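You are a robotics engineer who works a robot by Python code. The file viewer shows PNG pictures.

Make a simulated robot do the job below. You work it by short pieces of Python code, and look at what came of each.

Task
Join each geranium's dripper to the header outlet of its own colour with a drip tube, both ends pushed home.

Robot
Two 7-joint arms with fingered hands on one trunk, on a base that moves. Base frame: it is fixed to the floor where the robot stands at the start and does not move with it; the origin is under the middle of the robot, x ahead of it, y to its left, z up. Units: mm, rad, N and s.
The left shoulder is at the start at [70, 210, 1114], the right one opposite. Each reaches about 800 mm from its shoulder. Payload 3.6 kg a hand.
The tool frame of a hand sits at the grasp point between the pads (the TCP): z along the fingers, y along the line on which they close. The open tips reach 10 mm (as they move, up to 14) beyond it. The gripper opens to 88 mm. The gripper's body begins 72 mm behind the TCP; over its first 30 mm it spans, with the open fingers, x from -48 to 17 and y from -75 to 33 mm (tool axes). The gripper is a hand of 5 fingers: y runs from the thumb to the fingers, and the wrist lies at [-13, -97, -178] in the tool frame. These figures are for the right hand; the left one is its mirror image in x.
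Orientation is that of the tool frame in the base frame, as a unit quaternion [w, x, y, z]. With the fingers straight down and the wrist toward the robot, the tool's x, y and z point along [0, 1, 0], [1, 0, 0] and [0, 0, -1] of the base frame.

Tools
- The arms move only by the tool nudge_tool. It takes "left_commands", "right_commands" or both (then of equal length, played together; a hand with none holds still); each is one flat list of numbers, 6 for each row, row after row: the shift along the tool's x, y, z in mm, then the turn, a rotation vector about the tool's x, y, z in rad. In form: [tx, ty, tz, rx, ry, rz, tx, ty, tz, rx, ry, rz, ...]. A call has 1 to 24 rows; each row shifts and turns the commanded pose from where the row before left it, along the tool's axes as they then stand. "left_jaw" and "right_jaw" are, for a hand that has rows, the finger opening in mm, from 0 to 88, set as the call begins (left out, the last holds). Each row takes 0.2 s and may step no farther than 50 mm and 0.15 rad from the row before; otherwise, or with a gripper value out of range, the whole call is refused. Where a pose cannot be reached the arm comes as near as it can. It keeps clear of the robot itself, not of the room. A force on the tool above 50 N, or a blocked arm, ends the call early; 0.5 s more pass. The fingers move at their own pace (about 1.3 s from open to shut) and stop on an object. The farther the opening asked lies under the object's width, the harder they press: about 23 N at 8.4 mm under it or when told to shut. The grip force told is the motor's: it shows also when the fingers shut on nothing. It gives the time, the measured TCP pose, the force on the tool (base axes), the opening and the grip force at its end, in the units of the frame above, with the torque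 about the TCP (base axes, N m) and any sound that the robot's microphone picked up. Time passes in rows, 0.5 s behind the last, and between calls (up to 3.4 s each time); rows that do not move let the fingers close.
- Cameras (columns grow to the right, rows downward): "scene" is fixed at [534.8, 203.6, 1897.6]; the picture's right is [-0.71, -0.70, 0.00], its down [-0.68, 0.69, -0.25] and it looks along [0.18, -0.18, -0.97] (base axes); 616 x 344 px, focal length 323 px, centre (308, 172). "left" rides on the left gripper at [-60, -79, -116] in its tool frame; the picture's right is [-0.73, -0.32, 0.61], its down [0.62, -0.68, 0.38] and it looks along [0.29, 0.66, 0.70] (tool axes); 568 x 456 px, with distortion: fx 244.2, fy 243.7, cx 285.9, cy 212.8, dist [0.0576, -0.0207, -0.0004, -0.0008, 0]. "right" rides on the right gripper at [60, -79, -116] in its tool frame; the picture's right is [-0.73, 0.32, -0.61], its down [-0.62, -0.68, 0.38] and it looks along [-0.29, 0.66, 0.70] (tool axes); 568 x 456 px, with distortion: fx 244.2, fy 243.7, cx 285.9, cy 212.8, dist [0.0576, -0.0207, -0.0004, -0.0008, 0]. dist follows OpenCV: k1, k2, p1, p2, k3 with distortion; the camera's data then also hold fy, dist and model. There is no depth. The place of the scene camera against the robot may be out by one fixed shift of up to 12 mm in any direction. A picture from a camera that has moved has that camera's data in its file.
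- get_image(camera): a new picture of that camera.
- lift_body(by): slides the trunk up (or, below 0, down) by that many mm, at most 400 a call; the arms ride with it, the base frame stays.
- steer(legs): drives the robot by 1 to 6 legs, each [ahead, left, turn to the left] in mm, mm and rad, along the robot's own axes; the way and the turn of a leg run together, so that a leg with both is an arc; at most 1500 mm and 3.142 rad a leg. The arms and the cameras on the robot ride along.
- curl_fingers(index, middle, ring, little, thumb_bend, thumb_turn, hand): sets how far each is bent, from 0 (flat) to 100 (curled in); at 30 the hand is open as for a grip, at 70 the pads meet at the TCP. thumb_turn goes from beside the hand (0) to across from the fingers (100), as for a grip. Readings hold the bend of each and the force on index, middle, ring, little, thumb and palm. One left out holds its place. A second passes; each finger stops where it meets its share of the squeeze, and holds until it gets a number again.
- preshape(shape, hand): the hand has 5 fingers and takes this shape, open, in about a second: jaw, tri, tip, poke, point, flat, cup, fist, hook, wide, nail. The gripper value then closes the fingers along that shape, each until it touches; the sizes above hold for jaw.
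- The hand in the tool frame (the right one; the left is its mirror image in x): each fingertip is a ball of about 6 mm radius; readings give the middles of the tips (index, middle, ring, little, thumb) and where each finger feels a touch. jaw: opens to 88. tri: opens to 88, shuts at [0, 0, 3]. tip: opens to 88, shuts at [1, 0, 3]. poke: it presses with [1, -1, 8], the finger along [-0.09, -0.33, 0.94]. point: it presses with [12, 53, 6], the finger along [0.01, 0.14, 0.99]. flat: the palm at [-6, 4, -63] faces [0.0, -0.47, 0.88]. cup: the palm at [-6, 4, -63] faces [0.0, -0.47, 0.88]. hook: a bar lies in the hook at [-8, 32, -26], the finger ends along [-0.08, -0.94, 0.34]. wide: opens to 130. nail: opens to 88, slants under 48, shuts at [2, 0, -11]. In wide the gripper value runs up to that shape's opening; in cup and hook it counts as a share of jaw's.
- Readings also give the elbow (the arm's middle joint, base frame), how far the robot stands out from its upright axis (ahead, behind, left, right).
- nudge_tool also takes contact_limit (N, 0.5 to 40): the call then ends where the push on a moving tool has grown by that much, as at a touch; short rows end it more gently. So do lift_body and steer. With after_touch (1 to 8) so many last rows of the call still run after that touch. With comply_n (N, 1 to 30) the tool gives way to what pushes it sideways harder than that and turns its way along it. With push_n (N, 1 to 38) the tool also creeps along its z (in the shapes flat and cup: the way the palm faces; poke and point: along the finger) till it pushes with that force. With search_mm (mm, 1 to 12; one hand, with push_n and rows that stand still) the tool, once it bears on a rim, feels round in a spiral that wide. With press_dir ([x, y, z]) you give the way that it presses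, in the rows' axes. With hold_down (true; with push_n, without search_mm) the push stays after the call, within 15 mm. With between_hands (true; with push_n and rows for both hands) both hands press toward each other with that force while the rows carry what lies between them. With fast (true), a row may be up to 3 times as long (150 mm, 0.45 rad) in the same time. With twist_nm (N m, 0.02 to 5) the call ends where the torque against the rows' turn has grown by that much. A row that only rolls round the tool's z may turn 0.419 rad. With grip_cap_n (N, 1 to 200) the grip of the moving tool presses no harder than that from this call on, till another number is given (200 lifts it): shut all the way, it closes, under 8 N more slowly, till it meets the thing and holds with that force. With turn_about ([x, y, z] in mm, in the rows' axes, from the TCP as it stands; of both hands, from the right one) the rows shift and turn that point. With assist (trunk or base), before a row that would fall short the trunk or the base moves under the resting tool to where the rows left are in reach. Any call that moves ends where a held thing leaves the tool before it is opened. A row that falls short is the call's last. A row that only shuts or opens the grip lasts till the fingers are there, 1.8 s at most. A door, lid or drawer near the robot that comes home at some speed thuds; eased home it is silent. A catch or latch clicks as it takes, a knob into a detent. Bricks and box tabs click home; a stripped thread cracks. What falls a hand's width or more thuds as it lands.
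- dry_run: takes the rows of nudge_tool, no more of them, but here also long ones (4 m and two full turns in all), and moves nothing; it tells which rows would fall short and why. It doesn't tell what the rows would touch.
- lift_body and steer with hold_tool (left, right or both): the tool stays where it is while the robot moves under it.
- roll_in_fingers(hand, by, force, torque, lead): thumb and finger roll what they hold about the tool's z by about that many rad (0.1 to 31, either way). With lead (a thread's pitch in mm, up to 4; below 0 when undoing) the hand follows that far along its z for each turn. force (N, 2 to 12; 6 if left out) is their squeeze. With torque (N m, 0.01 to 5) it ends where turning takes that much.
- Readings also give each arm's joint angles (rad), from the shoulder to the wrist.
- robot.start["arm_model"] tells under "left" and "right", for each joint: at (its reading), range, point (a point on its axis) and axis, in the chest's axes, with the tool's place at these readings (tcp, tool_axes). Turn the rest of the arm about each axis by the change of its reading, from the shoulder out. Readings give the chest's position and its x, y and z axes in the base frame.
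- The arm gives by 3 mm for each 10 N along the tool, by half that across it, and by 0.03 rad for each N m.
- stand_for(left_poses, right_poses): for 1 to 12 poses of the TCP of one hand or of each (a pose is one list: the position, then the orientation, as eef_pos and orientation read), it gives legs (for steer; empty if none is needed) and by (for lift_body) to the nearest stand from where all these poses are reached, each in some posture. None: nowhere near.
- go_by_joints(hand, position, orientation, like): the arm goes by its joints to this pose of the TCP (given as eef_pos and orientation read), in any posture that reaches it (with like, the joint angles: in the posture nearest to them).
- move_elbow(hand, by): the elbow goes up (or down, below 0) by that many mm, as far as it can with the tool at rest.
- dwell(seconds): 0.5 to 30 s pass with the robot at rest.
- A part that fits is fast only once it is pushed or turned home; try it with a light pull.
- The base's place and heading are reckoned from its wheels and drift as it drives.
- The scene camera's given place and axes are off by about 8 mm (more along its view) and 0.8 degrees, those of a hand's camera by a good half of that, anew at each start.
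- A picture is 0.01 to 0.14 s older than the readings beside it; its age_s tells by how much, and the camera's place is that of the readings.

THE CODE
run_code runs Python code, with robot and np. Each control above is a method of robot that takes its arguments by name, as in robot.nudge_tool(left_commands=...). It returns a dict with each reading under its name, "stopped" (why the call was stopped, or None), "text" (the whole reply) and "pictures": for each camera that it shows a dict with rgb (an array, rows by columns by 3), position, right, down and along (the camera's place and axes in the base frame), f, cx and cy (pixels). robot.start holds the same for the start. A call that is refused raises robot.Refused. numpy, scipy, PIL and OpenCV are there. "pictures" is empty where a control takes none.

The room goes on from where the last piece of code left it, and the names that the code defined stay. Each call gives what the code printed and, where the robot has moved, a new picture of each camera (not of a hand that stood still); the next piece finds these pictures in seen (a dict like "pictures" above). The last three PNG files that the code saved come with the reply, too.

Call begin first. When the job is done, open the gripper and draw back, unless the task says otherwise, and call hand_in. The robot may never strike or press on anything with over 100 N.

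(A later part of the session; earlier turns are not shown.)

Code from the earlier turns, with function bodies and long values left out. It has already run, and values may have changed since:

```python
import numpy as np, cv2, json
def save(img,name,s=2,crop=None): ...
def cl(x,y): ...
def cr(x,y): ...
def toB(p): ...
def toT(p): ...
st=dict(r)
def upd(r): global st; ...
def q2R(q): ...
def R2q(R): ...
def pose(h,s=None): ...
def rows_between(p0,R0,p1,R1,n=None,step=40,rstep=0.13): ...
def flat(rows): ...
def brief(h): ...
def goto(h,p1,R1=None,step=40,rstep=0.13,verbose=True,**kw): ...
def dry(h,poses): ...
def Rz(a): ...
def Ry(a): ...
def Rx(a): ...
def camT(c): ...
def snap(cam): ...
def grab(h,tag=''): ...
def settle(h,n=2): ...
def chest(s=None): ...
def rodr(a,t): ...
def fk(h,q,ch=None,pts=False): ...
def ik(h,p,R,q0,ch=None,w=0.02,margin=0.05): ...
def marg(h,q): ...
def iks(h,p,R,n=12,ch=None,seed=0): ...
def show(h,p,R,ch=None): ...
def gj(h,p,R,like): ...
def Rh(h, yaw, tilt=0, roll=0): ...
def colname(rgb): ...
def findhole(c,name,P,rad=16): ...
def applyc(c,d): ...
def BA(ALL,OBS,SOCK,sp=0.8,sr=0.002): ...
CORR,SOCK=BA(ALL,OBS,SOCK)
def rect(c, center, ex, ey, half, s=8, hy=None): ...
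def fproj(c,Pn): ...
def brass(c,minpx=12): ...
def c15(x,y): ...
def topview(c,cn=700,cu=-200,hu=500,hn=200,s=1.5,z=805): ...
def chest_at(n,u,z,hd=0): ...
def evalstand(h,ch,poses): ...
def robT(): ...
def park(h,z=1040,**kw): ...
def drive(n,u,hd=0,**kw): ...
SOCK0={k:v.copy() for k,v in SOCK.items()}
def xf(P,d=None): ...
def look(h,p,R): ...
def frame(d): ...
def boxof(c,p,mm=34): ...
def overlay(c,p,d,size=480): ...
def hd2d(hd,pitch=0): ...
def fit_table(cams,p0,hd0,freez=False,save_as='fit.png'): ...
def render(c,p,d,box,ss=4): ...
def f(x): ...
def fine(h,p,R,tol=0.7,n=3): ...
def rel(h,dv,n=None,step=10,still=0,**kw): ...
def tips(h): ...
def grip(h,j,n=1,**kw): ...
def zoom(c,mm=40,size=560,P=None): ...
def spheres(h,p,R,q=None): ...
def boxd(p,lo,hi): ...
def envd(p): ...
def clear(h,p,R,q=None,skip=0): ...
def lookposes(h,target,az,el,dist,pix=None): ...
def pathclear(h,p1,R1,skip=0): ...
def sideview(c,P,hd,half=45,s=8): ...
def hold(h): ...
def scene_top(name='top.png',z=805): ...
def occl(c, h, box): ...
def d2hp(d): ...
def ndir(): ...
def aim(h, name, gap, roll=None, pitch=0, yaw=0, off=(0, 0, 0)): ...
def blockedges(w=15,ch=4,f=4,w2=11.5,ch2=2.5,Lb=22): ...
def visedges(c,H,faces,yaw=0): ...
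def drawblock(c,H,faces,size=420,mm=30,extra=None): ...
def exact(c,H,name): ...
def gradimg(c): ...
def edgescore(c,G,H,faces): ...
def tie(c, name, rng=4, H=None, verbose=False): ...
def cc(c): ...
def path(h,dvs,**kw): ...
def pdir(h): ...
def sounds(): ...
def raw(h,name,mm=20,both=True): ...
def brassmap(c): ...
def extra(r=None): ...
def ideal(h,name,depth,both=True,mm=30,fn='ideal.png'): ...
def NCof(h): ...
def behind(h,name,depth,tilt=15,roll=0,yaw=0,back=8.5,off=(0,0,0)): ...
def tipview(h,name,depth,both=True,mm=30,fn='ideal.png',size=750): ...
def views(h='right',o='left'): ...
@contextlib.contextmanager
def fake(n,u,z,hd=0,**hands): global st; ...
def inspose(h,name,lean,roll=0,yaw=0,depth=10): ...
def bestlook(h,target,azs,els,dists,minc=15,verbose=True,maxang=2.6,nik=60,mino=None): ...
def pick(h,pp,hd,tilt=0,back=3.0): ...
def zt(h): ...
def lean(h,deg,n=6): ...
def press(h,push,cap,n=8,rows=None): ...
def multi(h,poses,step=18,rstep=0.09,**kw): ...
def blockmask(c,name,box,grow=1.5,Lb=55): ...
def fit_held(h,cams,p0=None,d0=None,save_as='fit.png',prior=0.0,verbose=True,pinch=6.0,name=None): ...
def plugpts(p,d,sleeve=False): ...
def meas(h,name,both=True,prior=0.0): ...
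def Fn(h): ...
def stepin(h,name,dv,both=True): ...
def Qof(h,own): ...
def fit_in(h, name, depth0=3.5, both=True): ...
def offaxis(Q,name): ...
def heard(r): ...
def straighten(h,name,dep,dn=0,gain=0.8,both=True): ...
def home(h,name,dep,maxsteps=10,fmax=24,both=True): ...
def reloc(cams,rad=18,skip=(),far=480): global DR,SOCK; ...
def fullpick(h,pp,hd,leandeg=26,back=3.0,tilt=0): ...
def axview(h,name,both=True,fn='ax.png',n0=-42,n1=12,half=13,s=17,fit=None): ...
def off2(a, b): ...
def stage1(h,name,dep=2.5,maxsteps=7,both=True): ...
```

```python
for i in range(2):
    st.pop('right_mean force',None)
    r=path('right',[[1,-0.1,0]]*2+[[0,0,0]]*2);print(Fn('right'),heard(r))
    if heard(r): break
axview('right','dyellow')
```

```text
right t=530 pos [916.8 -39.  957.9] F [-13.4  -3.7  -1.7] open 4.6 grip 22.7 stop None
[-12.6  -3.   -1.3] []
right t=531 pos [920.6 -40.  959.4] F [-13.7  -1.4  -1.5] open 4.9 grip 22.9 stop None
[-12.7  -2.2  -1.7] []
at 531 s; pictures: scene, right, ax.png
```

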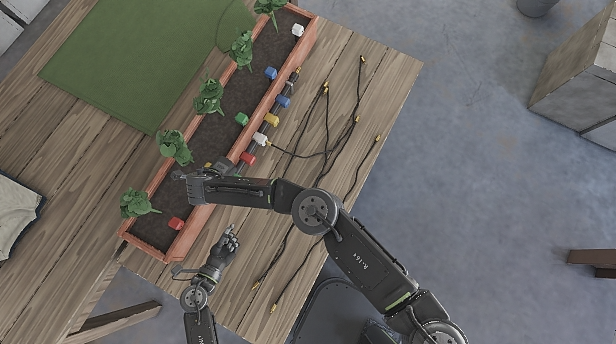

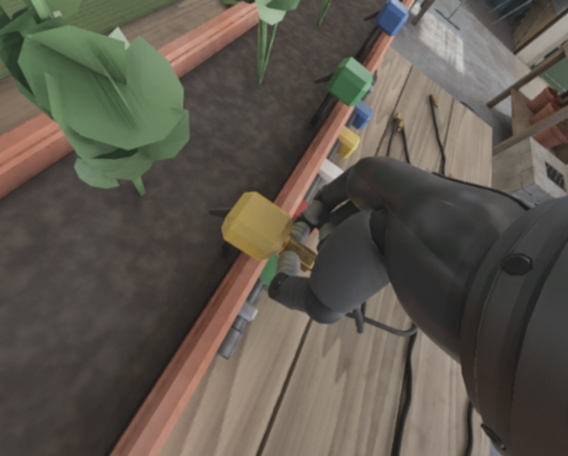

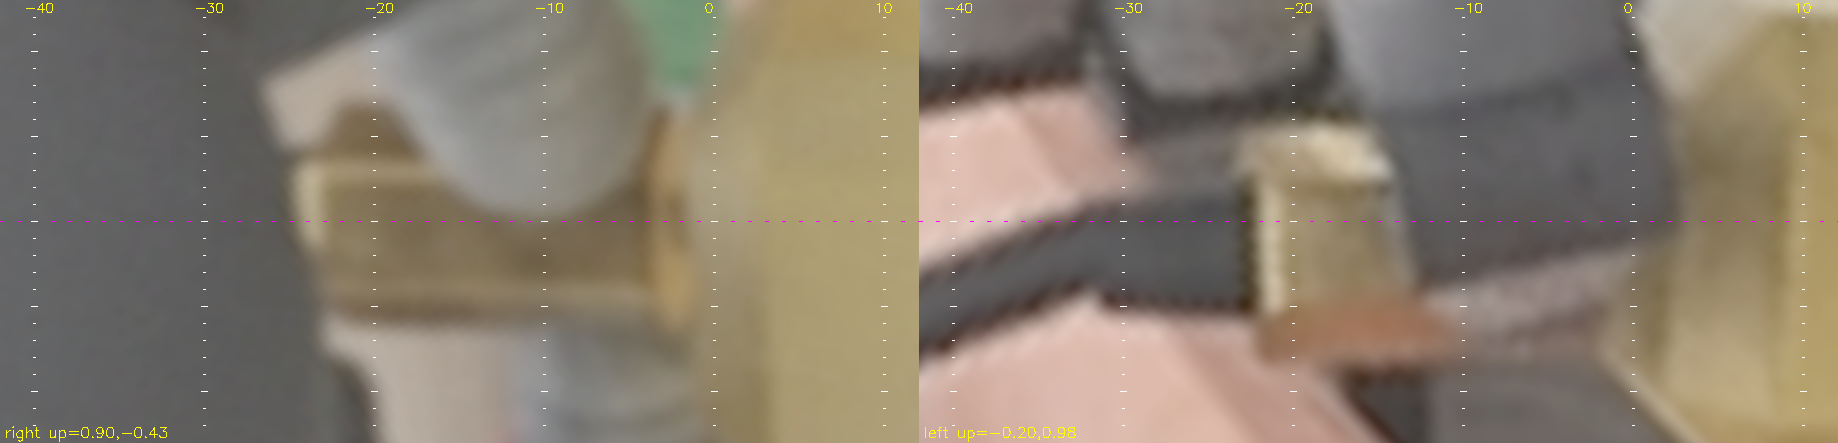

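```python
def tosleeve(h,name,dep,both=True,back=17):
    for i in range(4):
        if Fn(h)[0]>-3.5: break
        F=Fn(h);st.pop(h+'_mean force',None);path(h,[np.array([max(F[0]*0.42,-7),F[1]*0.3,F[2]*0.3])/2]*2+[[0,0,0]]*2)
    grip(h,17,n=1,grip_cap_n=200)
    p,d,Q,dep=fit_in(h,name,dep,both)
    rel(h,p-back*d-Q,step=6,still=1)
    p,d,Q,dep=fit_in(h,name,dep,both)
    mv=p-back*d-Q+[0,0,-0.2]
    if np.linalg.norm(offaxis(mv+SOCK[name],name))>0.7: rel(h,mv,n=1,still=1)
    grip(h,0,n=5,grip_cap_n=5);hold(h)
    grip(h,0,n=2,grip_cap_n=13);hold(h);st.pop(h+'_mean force',None)
    return dep
dep=tosleeve('right','dyellow',7.3)
axview('right','dyellow')
```

```text
right t=532 pos [919.1 -40.7 958.2] F [-1.  -1.5 -2.7] open 5.5 grip 23.5 stop None
right t=534 pos [918.  -39.  958.2] F [-0.3 -0.6 -0.6] open 17.3 grip 0.1 stop None
   tips [2.2, 15.5, -10.6] [2.6, -15.3, -11.1] ff [0.1, 0.1, 0.0, 0.0, 0.1, 0.0]
in hole: depth 8.0 heading -1.4 pitch 7.0 pinch at 2.5 off [-0.1  1.1  0.8] cost 90
right t=535 pos [898.6 -40.2 954.5] F [-0.1 -0.3 -0.7] open 17.9 grip 0.0 stop None
in hole: depth 8.1 heading -2.8 pitch 4.9 pinch at -16.2 off [ 0.2  0.1 -2. ] cost 73
right t=536 pos [898.  -39.4 956.6] F [-0.  -0.7  0.3] open 17.9 grip 0.0 stop None
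right t=537 pos [897.7 -40.3 956.4] F [-0.8 -1.7 -0.6] open 3.3 grip 4.8 stop None
   tips [2.7, 6.4, -9.9] [2.3, -10.7, -12.2] ff [3.9, 0.1, 0.0, 0.0, 2.3, 0.0]
   tips [2.7, 6.4, -9.9] [2.3, -10.7, -12.2] ff [3.9, 0.1, 0.0, 0.0, 2.3, 0.0] ['right_touch: [[4.3, 1.9, -11.1], -, -, -, [1.3, -4.8, -11.7]]']
right t=538 pos [897.7 -40.  956.3] F [-1.4 -0.2  0.6] open 2.8 grip 13.3 stop None
   tips [3.4, 6.6, -11.1] [1.5, -8.9, -11.6] ff [8.5, 0.0, 0.0, 0.0, 5.4, 0.1]
   tips [3.4, 6.6, -11.1] [1.5, -8.9, -11.6] ff [8.5, 0.0, 0.0, 0.0, 5.4, 0.1] ['right_touch: [[4.1, 2.8, -11.6], -, -, -, [3.2, -5.0, -12.2]]']
at 538 s; pictures: scene, right, fit.png, ax.png
```

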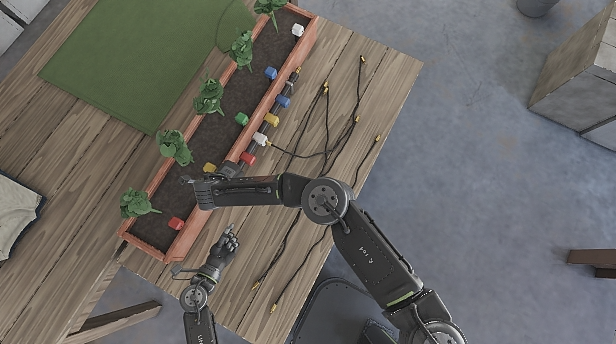

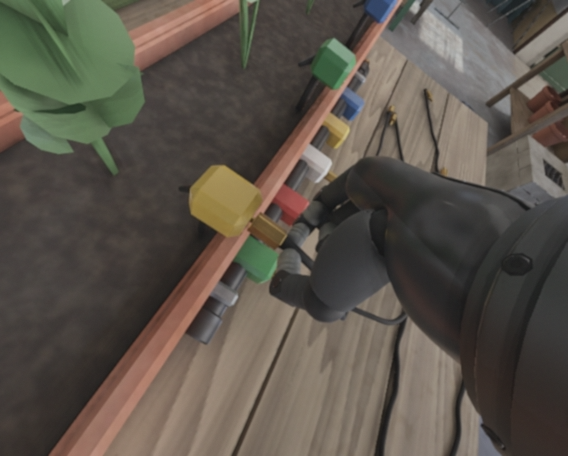

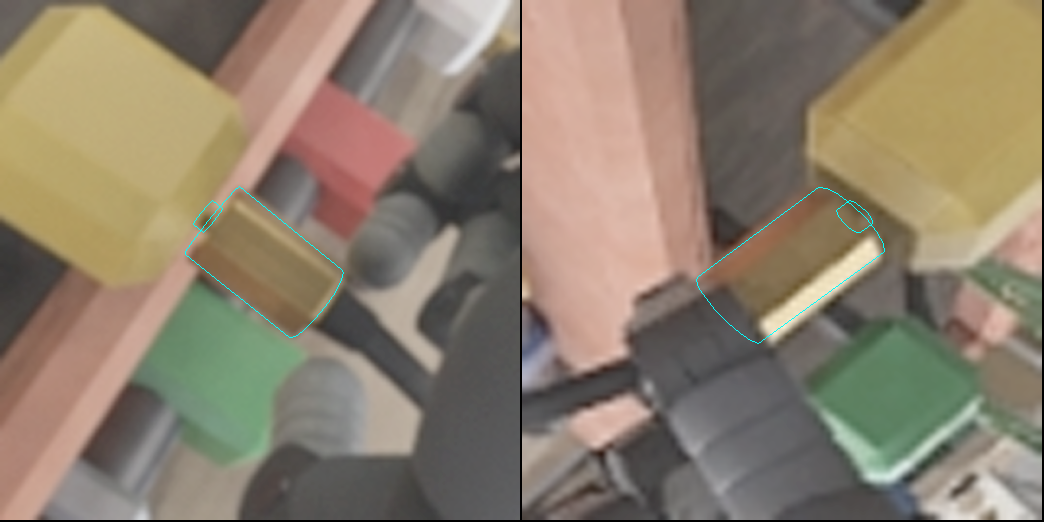

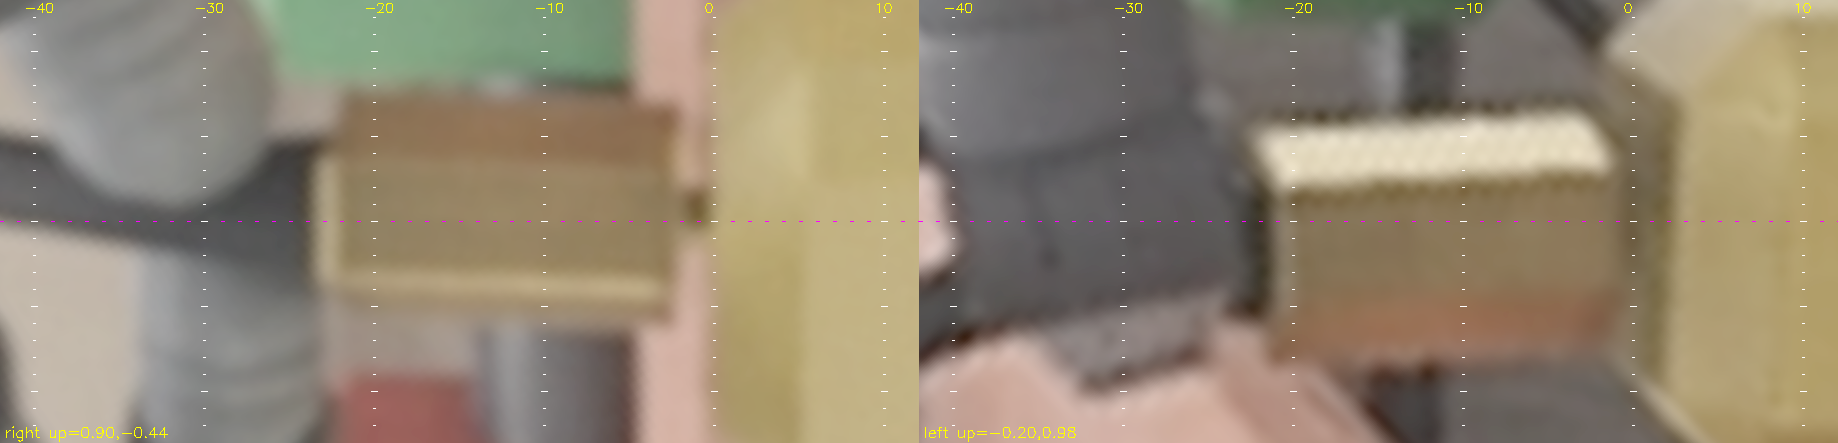

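```python
import inspect
print(SOCK['dyellow'], pose('right')[0])
sn,dep=home('right','dyellow',8,maxsteps=6)
print(sn,dep)
axview('right','dyellow')
```

```text
[929.1 -41.1 969.3] [897.7 -40.  956.3]
in hole: depth 7.8 heading -1.7 pitch 5.4 pinch at -17.5 off [-0.   0.5  0.4] cost 90
right t=539 pos [897.5 -41.2 959.1] F [-3.8  0.1 -2.4] open 2.1 grip 13.5 stop None
   moved [ 0.7 -0.7  2.2] F [-3.9  0.1 -0.5] []
in hole: depth 7.8 heading 0.8 pitch 1.0 pinch at -17.1 off [-0.   0.5  0.6] cost 90
right t=540 pos [897.9 -41.  959.1] F [-7.8 -0.6 -1.9] open 1.9 grip 13.1 stop None
   moved [2.  0.3 0.4] F [-6.9 -0.6 -1.6] []
in hole: depth 7.8 heading 2.3 pitch 1.4 pinch at -16.3 off [-0.   0.7  0.6] cost 104
right t=541 pos [900.  -40.7 959.6] F [-9.8 -1.8 -1.6] open 1.8 grip 13.1 stop None
   moved [2.  0.9 0.6] F [-9.1 -1.8 -2. ] []
in hole: depth 7.6 heading 1.2 pitch 0.1 pinch at -15.2 off [-0.   0.7  1.3] cost 116
right t=542 pos [900.4 -41.5 959.7] F [-11.   -1.8  -1.9] open 1.8 grip 12.9 stop None
   moved [2.  0.4 0. ] F [-10.8  -1.9  -2.2] []
in hole: depth 7.8 heading 1.5 pitch -1.2 pinch at -14.6 off [-0.   0.4 -0. ] cost 118
right t=543 pos [902.3 -39.8 960. ] F [-13.5  -2.3  -2.3] open 1.8 grip 13.3 stop None
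   moved [ 2.   0.6 -0.5] F [-11.9  -2.8  -1.7] ['heard: snap']
in hole: depth 9.7 heading 0.3 pitch 1.4 pinch at -14.0 off [-0.   0.7  0.7] cost 76
right t=544 pos [904.5 -40.6 959.6] F [-14.6  -2.4  -2.8] open 1.7 grip 13.4 stop None
   moved [2. 0. 0.] F [-14.7  -2.1  -2.5] []
in hole: depth 9.9 heading 0.3 pitch 1.5 pinch at -13.2 off [-0.   1.   1.4] cost 105
True 9.893134397237299
at 544 s; pictures: scene, right, fit.png, ax.png
```

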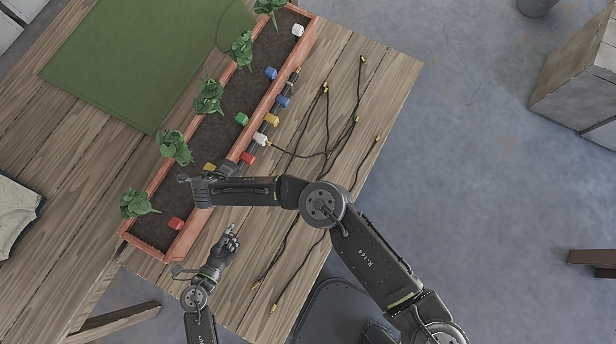

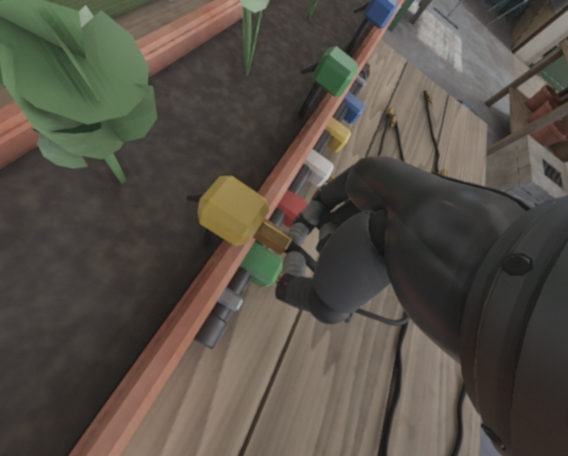

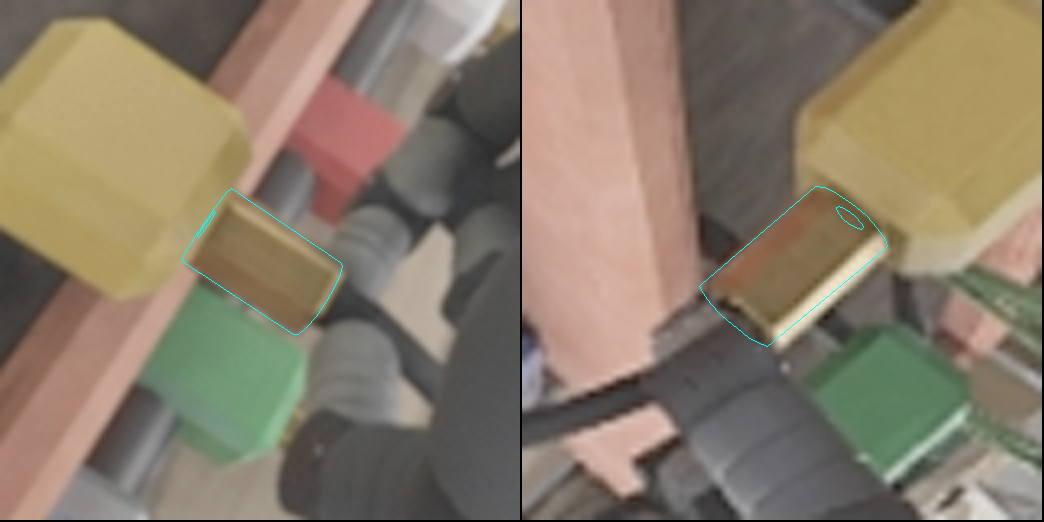

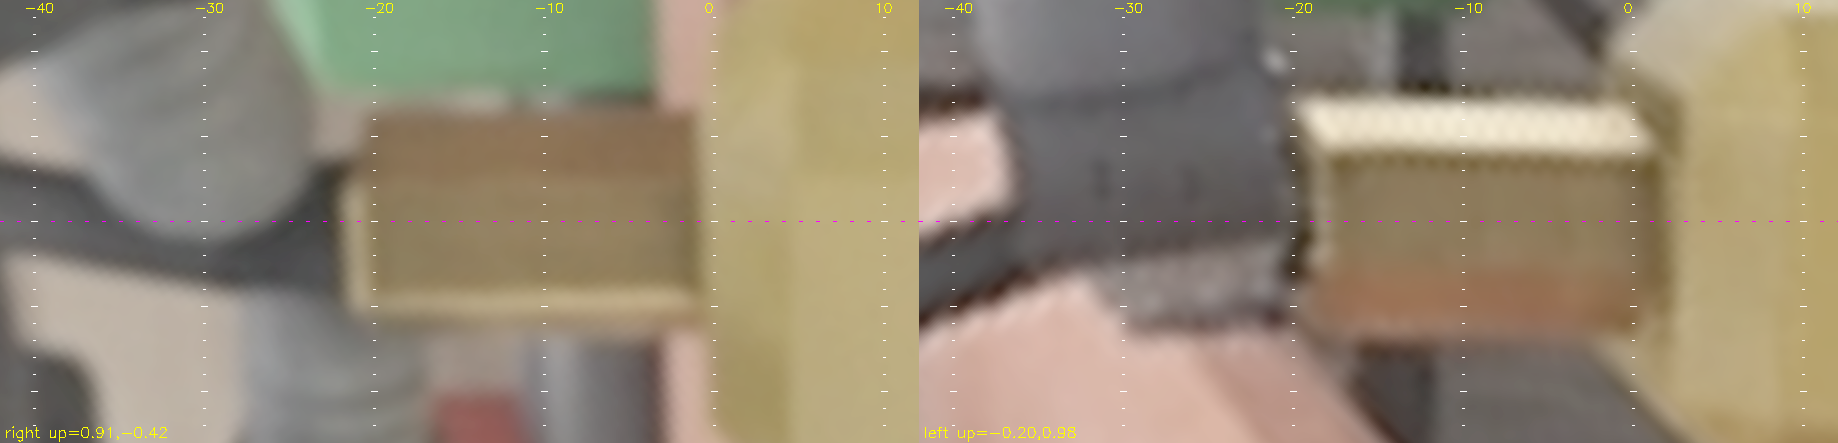

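```python
h='right'
r=path(h,[[-2,0,0]]*3+[[0,0,0]]*2);print(Fn(h))
r=path(h,[[-1.5,0,0]]*2+[[0,0,0]]*2);print(Fn(h),heard(r))
grip(h,28,n=2,grip_cap_n=200)
p,d,Q,dep=fit_in(h,'dyellow',9.8,True)
rel(h,[-10,0,38],step=10)
SK=['hgreen','hwhite','dyellow']
print(pose('left'))
```

```text
right t=545 pos [903.3 -40.  958.4] F [-3.5 -3.2 -1.7] open 1.7 grip 12.9 stop None
[-4.4 -3.2 -1.6]
right t=546 pos [901.8 -40.3 959.3] F [ 2.7 -2.1 -2.6] open 1.7 grip 13.2 stop None
[ 1.6 -2.4 -2.1] []
right t=547 pos [898.8 -38.1 960.6] F [0.1 0.3 0. ] open 29.4 grip 0.2 stop None
   tips [0.4, 20.2, -11.4] [1.4, -21.3, -12.6] ff [0.1, 0.0, 0.0, 0.1, 0.1, 0.0]
in hole: depth 10.0 heading -0.1 pitch 6.1 pinch at -17.1 off [-0.5  2.4  4.3] cost 76
right t=548 pos [889.9 -37.8 997.3] F [-0.7  0.2 -0.6] open 29.4 grip 0.0 stop None
(array([805.5,  79.1, 964.7]), array([[-1. ,  0.1,  0. ],
       [-0. , -0.3, -1. ],
       [-0.1, -1. ,  0.3]]))
at 548 s; pictures: scene, right, fit.png
```

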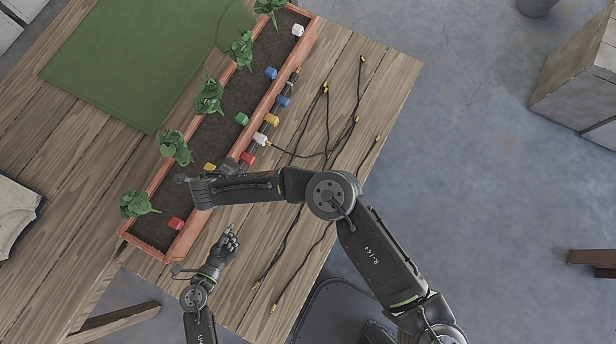

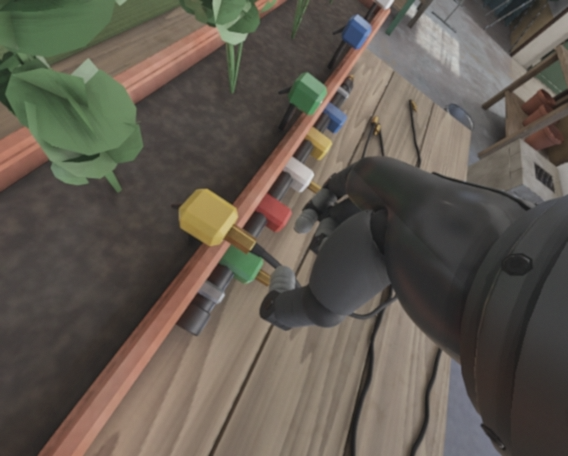

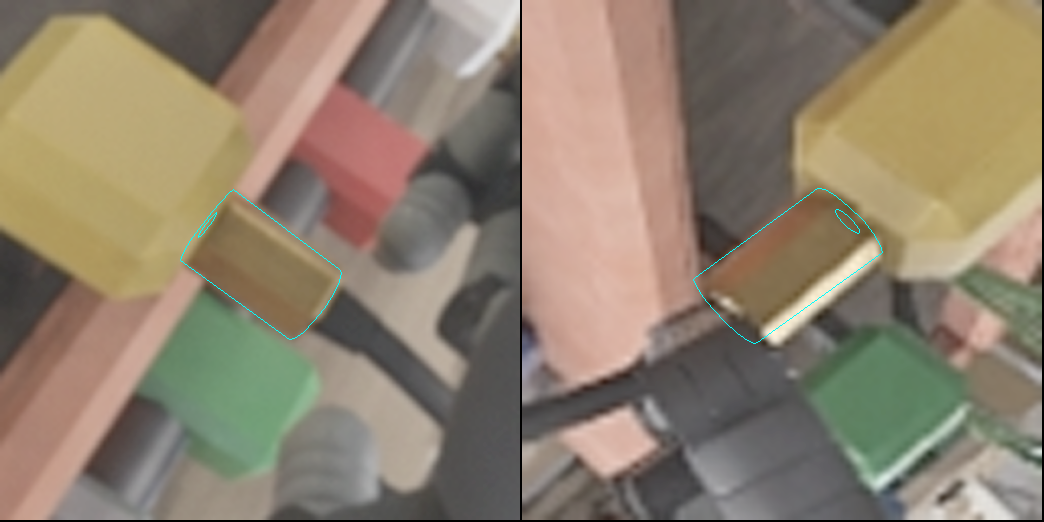

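```python
goto('left',[765,410,1010],pose('left')[1])
park('left')
rel('right',[-60,0,40],step=20)
park('right')
scene_top()
```

```text
left t=551 pos [ 765.3  411.2 1009.7] F [-1.3 -0.5  0.1] open 28.4 grip 0.0 stop None
   err [ 0.3  1.2 -0.3] rot 0.000
left t=555 pos [ 732.5  510.8 1039.1] F [ 0.1 -0.3 -0.2] open 28.4 grip 0.1 stop None
   err [ 1.4  0.  -0.9] rot 0.003
right t=557 pos [ 828.9  -38.9 1038. ] F [-0.3  0.2  0.7] open 29.4 grip 0.1 stop None
right t=560 pos [ 729.2   50.2 1040.2] F [-0.5 -0.3  0.2] open 29.4 grip 0.1 stop None
   err [ 0.8 -0.5  0.2] rot 0.007
at 560 s; pictures: scene, right, left, top.png
```

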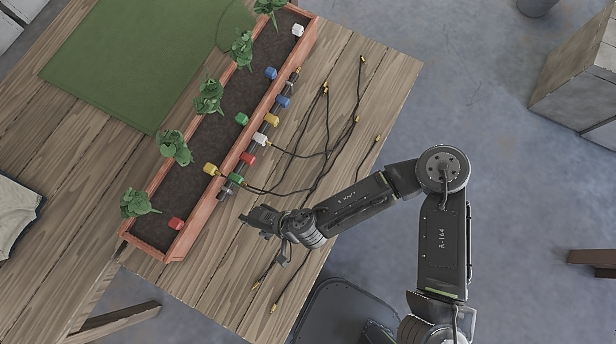

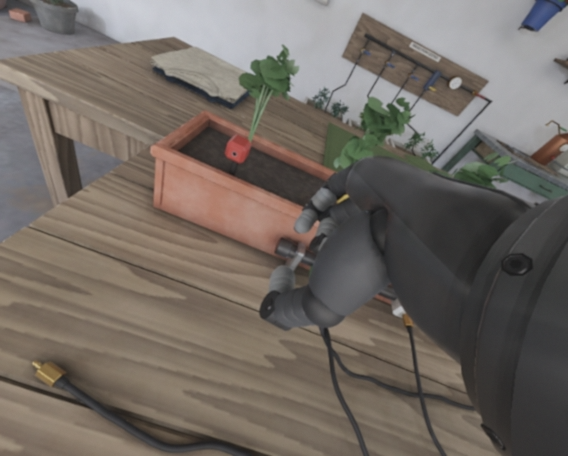

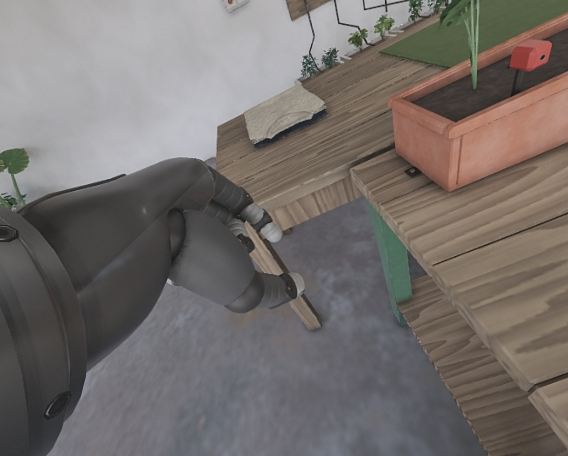

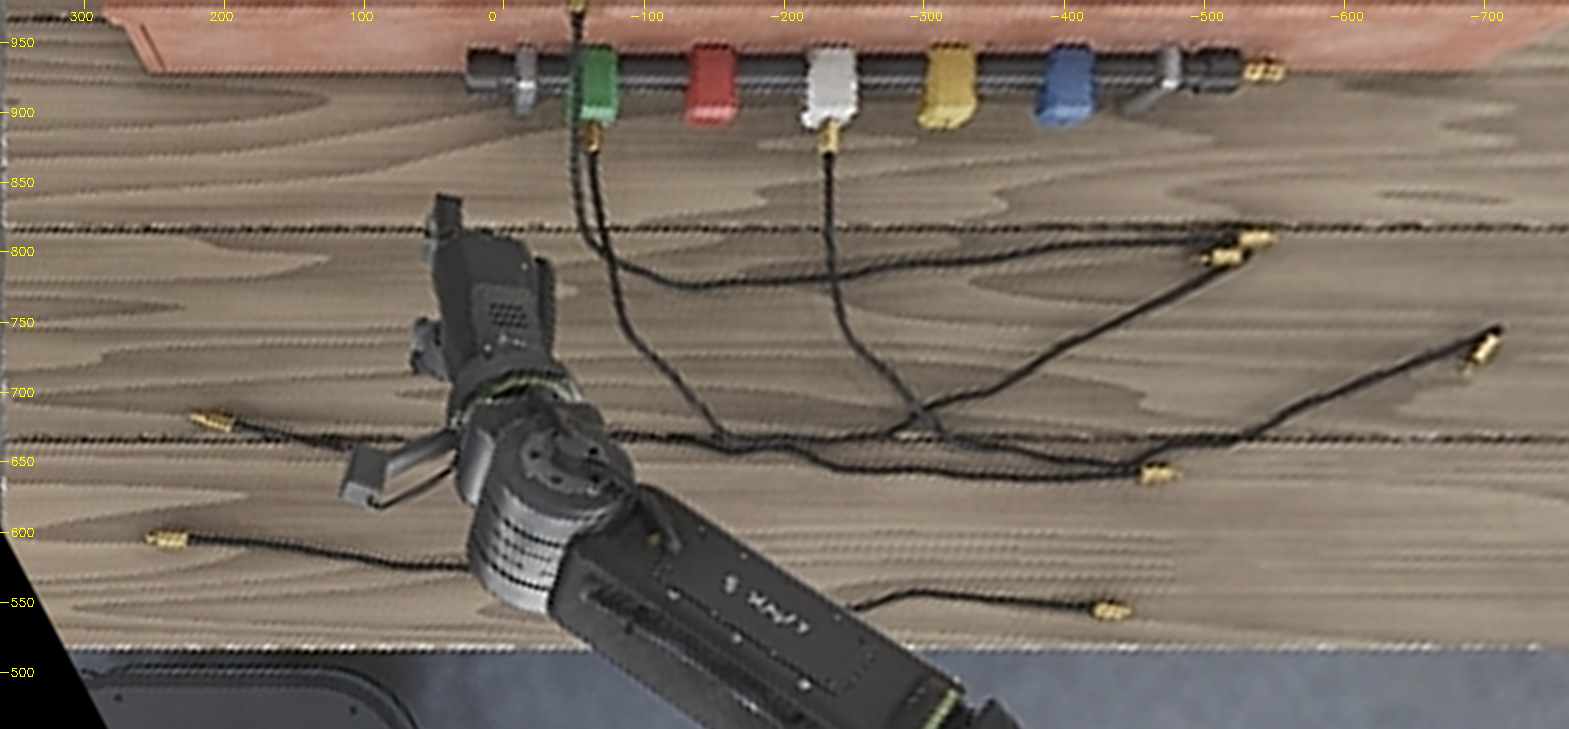

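```python
print(robT(),chest()[0])
Rg=Rh('right',76,0);P1=(np.array([680,197,817.]),Rg)
P2=(np.array([680,197,830.]),Rh('right',76,27))
for u in [284,330,380,420,460]:
    for z in [1220,1270]:
        ch=chest_at(245,u,z) if 'z' in inspect.signature(chest_at).parameters else None
        print(u,z,evalstand('right',ch,[P1,P2,inspose('right','dred',15,10,3),inspose('right','dred',15,0,3)]))
```

```text
(np.float64(239.75126996393632), np.float64(283.68614444607573), -0.006000000000000005) [ 245.2  283.2 1269.4]
284 1220  0.09  0.35  0.12  0.05
284 1270  0.06  0.48  0.14  0.05
330 1220  0.07  0.39  0.15  0.08
330 1270  0.07  0.55  0.17  0.09
380 1220  0.10  0.40  0.17  0.11
380 1270  0.15  0.55  0.19  0.12
420 1220  0.18  0.43  0.18  0.12
420 1270  0.24  0.58  0.20  0.14
460 1220  0.27  0.48  0.19  0.14
460 1270  0.34  0.62  0.22  0.16
at 560 s; pictures: none, as the robot has not moved
```

```python
for u in [380,420,460]:
    with fake(245,u,1270,right=inspose('right','dred',12,10,3)):
        print(u);B=bestlook('left',SOCK['dred']-[12,0,0],[92,98,104,110],[3,10,18],[200,240,280],minc=22,mino=30)
```

```text
@contextlib.contextmanager
380
   cands 407 60
   0.35 [909.8 312.3 954.5] [0.9, 0.07, -0.82, 0.73, 1.72, -0.57, -0.21] [ 46. 107.] (110, 18, 280, (430, 190))
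   0.35 [925.6 312.8 969.6] [1.19, 0.13, -1.65, 0.65, -0.05, 0.39, 2.08] [ 53. 106.] (110, 18, 280, (430, 190))
420
   cands 304 60
   0.35 [909.8 312.3 954.5] [0.94, -0.03, -0.87, 0.61, 1.77, -0.52, -0.26] [ 46. 107.] (110, 18, 280, (430, 190))
   0.34 [891.1 309.2 943.7] [0.91, 0.03, -0.97, 0.72, 1.69, -0.49, 0.16] [ 45. 108.] (110, 18, 280, (430, 190))
460
   cands 185 60
   0.33 [870.8 303.8 937.7] [0.94, -0.04, -1.1, 0.69, 1.66, -0.45, 0.54] [ 52. 108.] (110, 18, 280, (430, 190))
   0.31 [850.2 296.5 937.2] [0.92, 0.01, -1.17, 0.82, 1.57, -0.47, 0.95] [ 64. 107.] (110, 18, 280, (430, 190))
at 560 s; pictures: none, as the robot has not moved
```

```python
drive(243,420,0)
h='right'
c1=look(h,[790,120,960],Rh(h,60,35,0));c2=look(h,[790,20,940],Rh(h,35,40,0))
reloc([c1,c2],skip=SK)
save(np.hstack([c1['rgb'],c2['rgb']]),'a.png',1)
print(SOCK['dred'])
```

```text
robot [241.335, 412.961, 0.002] None
reloc [ 21.4 -12.3   1.5] yaw deg 4.11 [(0, 'dred'), (1, 'dgreen')] px [0.0, 0.01]
[922.4 137.  971. ]
at 566 s; pictures: scene, right, left, a.png
```

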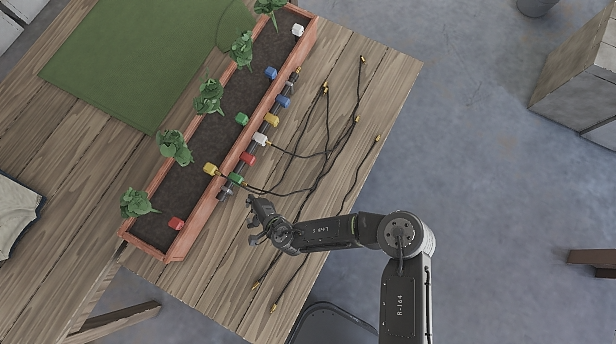

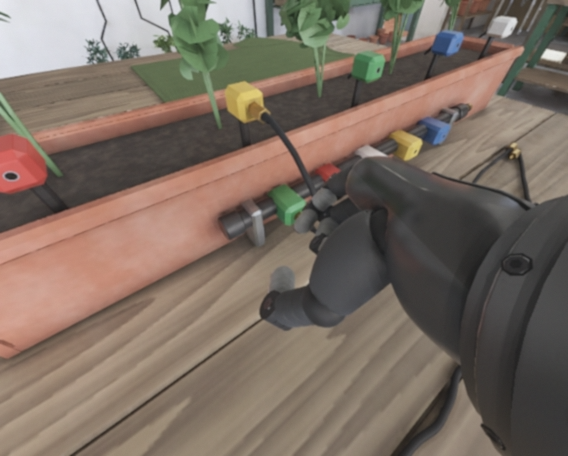

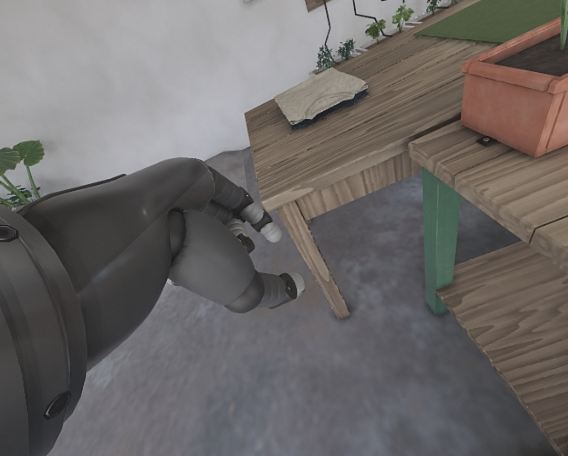

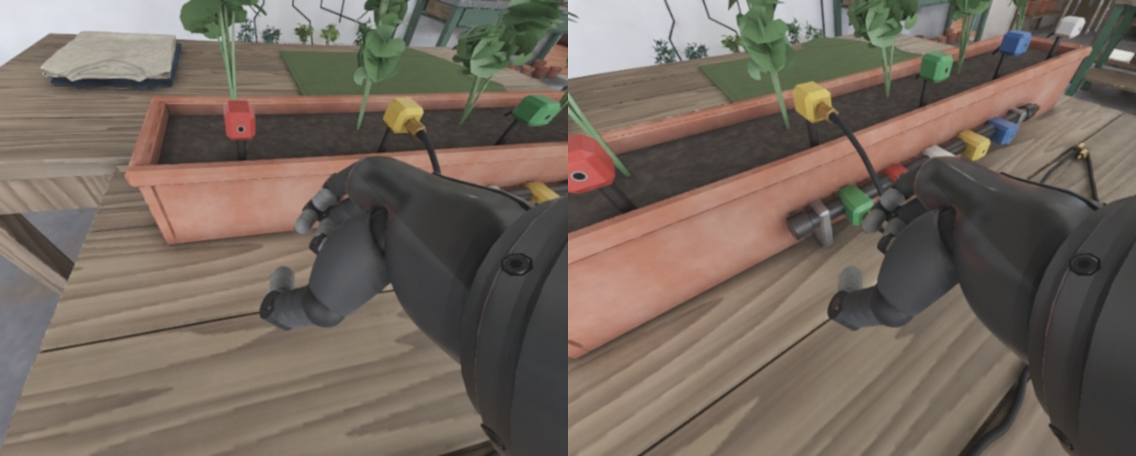

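```python
DR=np.array([2.3,-7.3,0,np.radians(0.1)]);SOCK={k:xf(v) for k,v in SOCK0.items()}
c3=look(h,[800,110,945],Rh(h,35,35,0));c4=look(h,[810,200,960],Rh(h,45,35,0));c5=look(h,[830,130,960],Rh(h,85,35,0))
reloc([c1,c2,c3,c4,c5],skip=SK,far=560)
save(np.hstack([c3['rgb'],c4['rgb'],c5['rgb']]),'a.png',1)
print(SOCK['dred'])
```

```text
reloc [ 21.  -12.3   0.4] yaw deg 3.54 [(0, 'dred'), (1, 'dred'), (1, 'dgreen'), (2, 'dred'), (2, 'dgreen'), (3, 'dred'), (4, 'dred')] px [0.03, 0.05, 0.09, 0.06, 0.13, 0.03, 0.04]
[925.5 136.8 969.9]
at 571 s; pictures: scene, right, a.png
```

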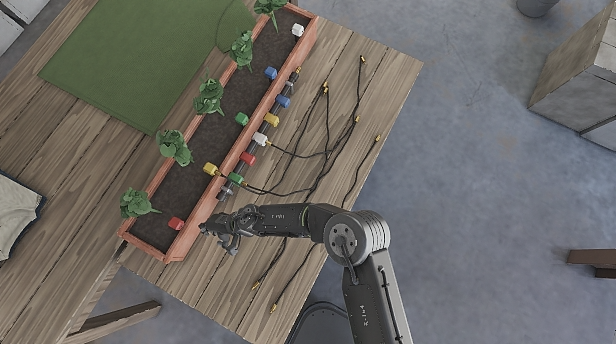

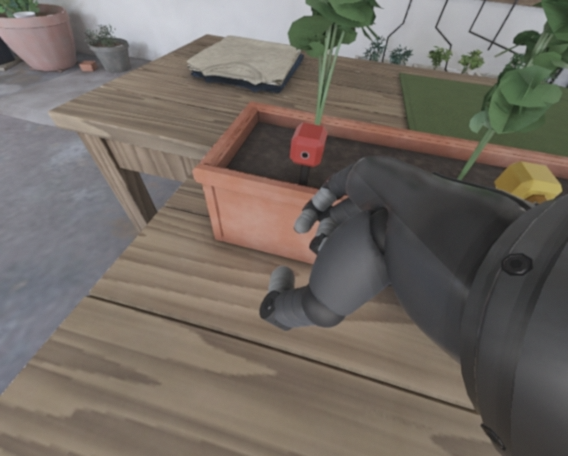

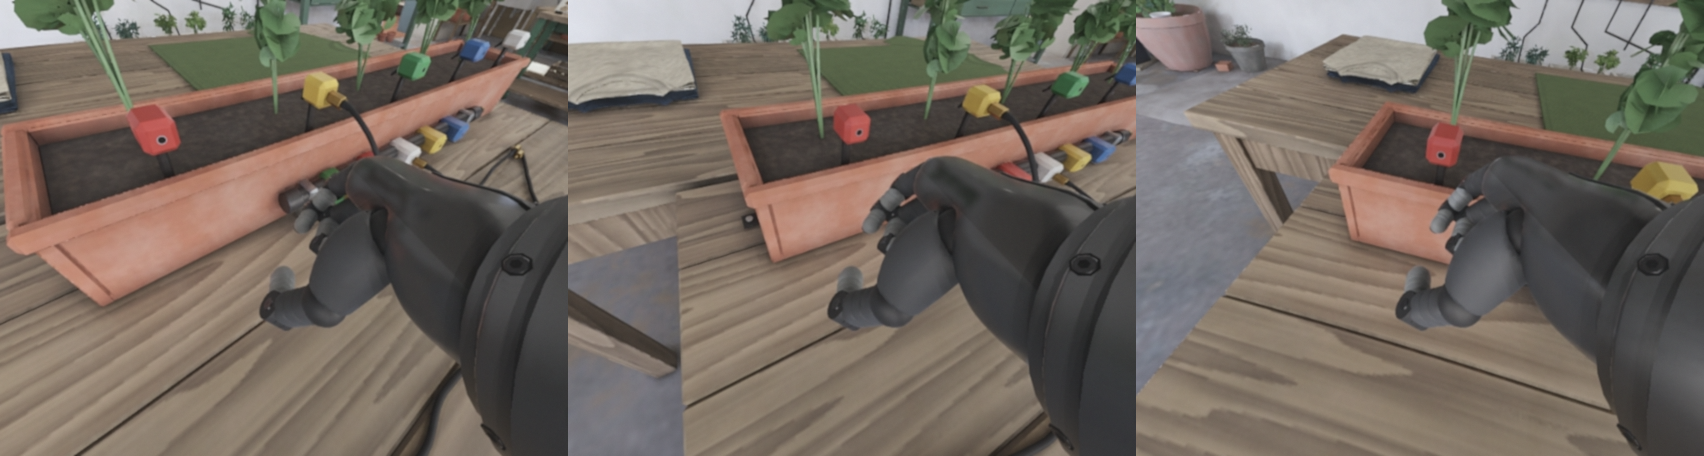

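```python
ims=[]
for c in [c2,c3,c4]:
    k=cc(c);im=cv2.resize(c['rgb'],None,fx=2.5,fy=2.5,interpolation=cv2.INTER_CUBIC)
    for nm in SOCK0:
        for D,col in [(DR,(0,255,255)),(np.array([2.3,-7.3,0,0.002]),(255,0,255))]:
            uv=fproj(k,xf(SOCK0[nm],D))[0]
            cv2.circle(im,(int((uv[0]+.5)*2.5),int((uv[1]+.5)*2.5)),3,col,-1)
    ims.append(im[:520])
save(np.vstack(ims),'a.png',1)
```

```text
at 571 s; pictures: a.png
```

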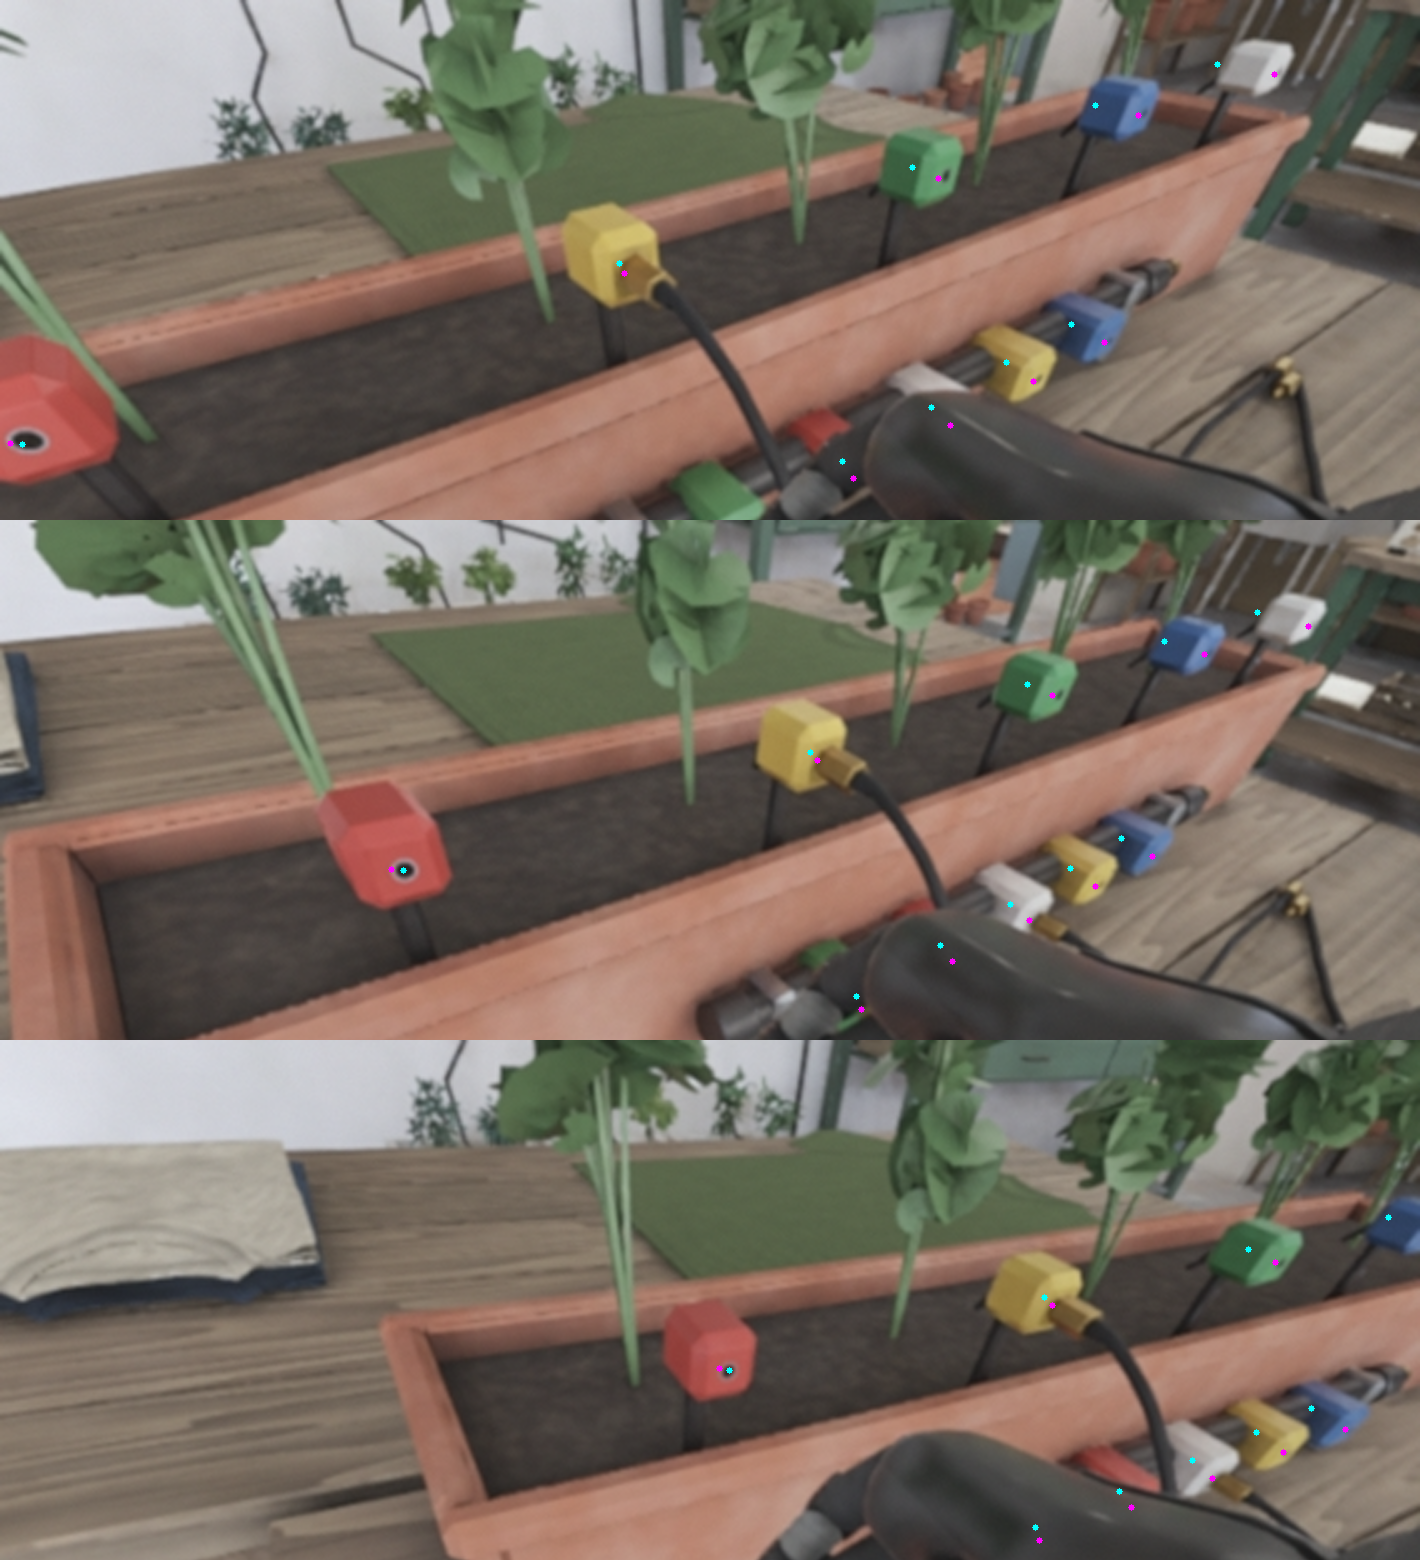

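```python
src=inspect.getsource(reloc).replace('[30,30,2,0.03]','[10,10,2,0.004]')
import linecache
def redef(src,name):
    fn='<redef_%s_%d>'%(name,np.random.randint(1e9));linecache.cache[fn]=(len(src),None,src.splitlines(True),fn);exec(compile(src,fn,'exec'),globals())
redef(src,'reloc')
DR=np.array([2.3,-7.3,0,np.radians(0.1)]);SOCK={k:xf(v) for k,v in SOCK0.items()}
reloc([c1,c2,c3,c4,c5],skip=SK+['dgreen'],far=560,rad=12)
print(SOCK['dred'])
c1=look(h,[680,172,855],Rh(h,76,20))
pp,hd=fit_table([c1],[680,197,806.4],76)
```

```text
reloc [ 12.  -11.6  -0.2] yaw deg 1.94 [(0, 'dred'), (1, 'dred'), (1, 'dblue'), (2, 'dred'), (3, 'dred'), (4, 'dred')] px [0.04, 0.02, 0.05, 0.01, 0.03, 0.04]
[926.7 136.5 969.3]
plug [677.8 194.4 806.4] heading 76.6 cost 6.5
at 574 s; pictures: scene, right, fit.png
```

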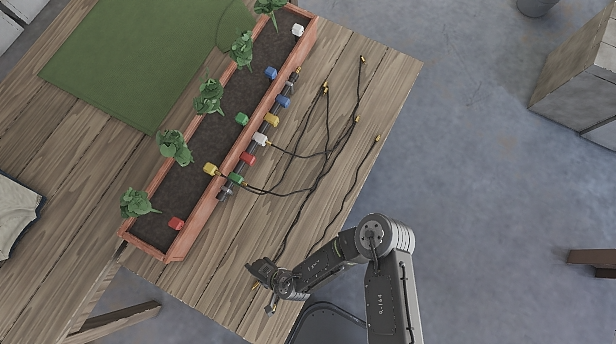

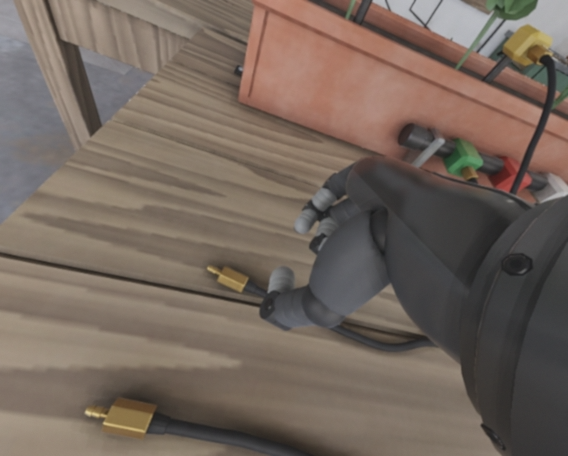

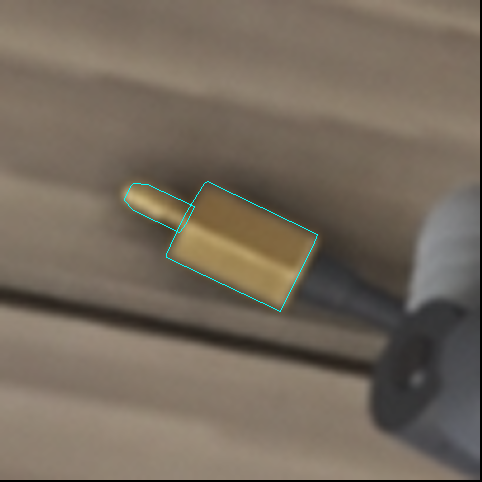

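```python
DR=np.array([2.3,-7.3,0,np.radians(0.1)]);SOCK={k:xf(v) for k,v in SOCK0.items()}
reloc([c2,c3,c4,c5],skip=[k for k in SOCK0 if k!='dred'],far=560,rad=12)
print(SOCK['dred'])
ok=fullpick(h,pp,hd,leandeg=27);print(ok)
```

```text
reloc [  1.  -10.4  -0.4] yaw deg 0.10 [(0, 'dred'), (1, 'dred'), (2, 'dred'), (3, 'dred')] px [0.02, 0.01, 0.03, 0.04]
[927.3 136.4 969.1]
right t=574 pos [680.5 171.6 856.7] F [-0.7  1.1 -0.1] open 23.4 grip 0.0 stop None
   tips [2.2, 16.7, -11.0] [1.1, -17.9, -12.3] ff [0.0, 0.1, 0.1, 0.1, 0.0, 0.0]
right t=579 pos [678.  186.3 796.6] F [0.2 0.6 0.4] open 23.3 grip 0.1 stop None
[[695.6 184.1 806.7]
 [660.6 192.5 807.9]] [677.8 194.4 806.4]
   tips [2.0, 17.6, -10.1] [2.0, -18.4, -11.3] ff [0.6, 0.0, 0.0, 0.1, 0.0, 0.0] ['right_touch: [[4.2, 14.7, -4.0], -, -, -, -]']
right t=582 pos [678.4 187.1 795.5] F [ 1.4 -0.9  2.2] open 9.7 grip 5.0 stop None
   tips [2.8, 9.8, -11.4] [2.5, -13.2, -12.0] ff [5.3, 0.0, 0.1, 0.0, 4.5, 0.1] ['right_touch: [[3.6, 5.7, -10.6], -, -, -, [2.5, -8.6, -9.9]]']
right t=584 pos [678.5 187.1 795.3] F [-0.6 -0.7  4.9] open 9.8 grip 5.2 stop None
   tips [2.8, 8.8, -10.8] [2.3, -13.5, -11.6] ff [6.5, 0.1, 0.0, 0.0, 5.7, 0.1] ['right_touch: [[4.2, 6.9, -8.9], -, -, -, [0.1, -9.5, -9.8]]']
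right t=585 pos [678.9 188.8 794.3] F [-0.4  1.1  5.2] open 8.2 grip 11.8 stop None
   tips [3.4, 7.2, -11.6] [0.8, -13.0, -12.4] ff [14.8, 0.0, 0.0, 0.1, 11.7, 0.0] ['right_touch: [[4.2, 6.9, -10.1], -, -, -, [1.8, -8.0, -11.0]]']
right t=586 pos [678.5 188.5 794.8] F [0.2 1.2 1.8] open 8.6 grip 5.2 stop None
   tips [3.6, 7.7, -11.4] [1.9, -12.7, -11.8] ff [5.2, 0.1, 0.1, 0.0, 4.5, 0.0] ['right_touch: [[3.5, 6.6, -10.1], -, -, -, [1.5, -8.3, -11.2]]']
right t=587 pos [678.9 188.1 799.5] F [-0.3  0.1 -0.2] open 8.6 grip 5.1 stop None
   tips [3.6, 7.7, -11.4] [1.9, -12.7, -11.8] ff [3.6, 0.1, 0.0, 0.1, 3.6, 0.0] ['right_touch: [[3.6, 4.4, -12.3], -, -, -, [3.5, -8.6, -10.6]]']
False
at 587 s; pictures: scene, right, a.png
```

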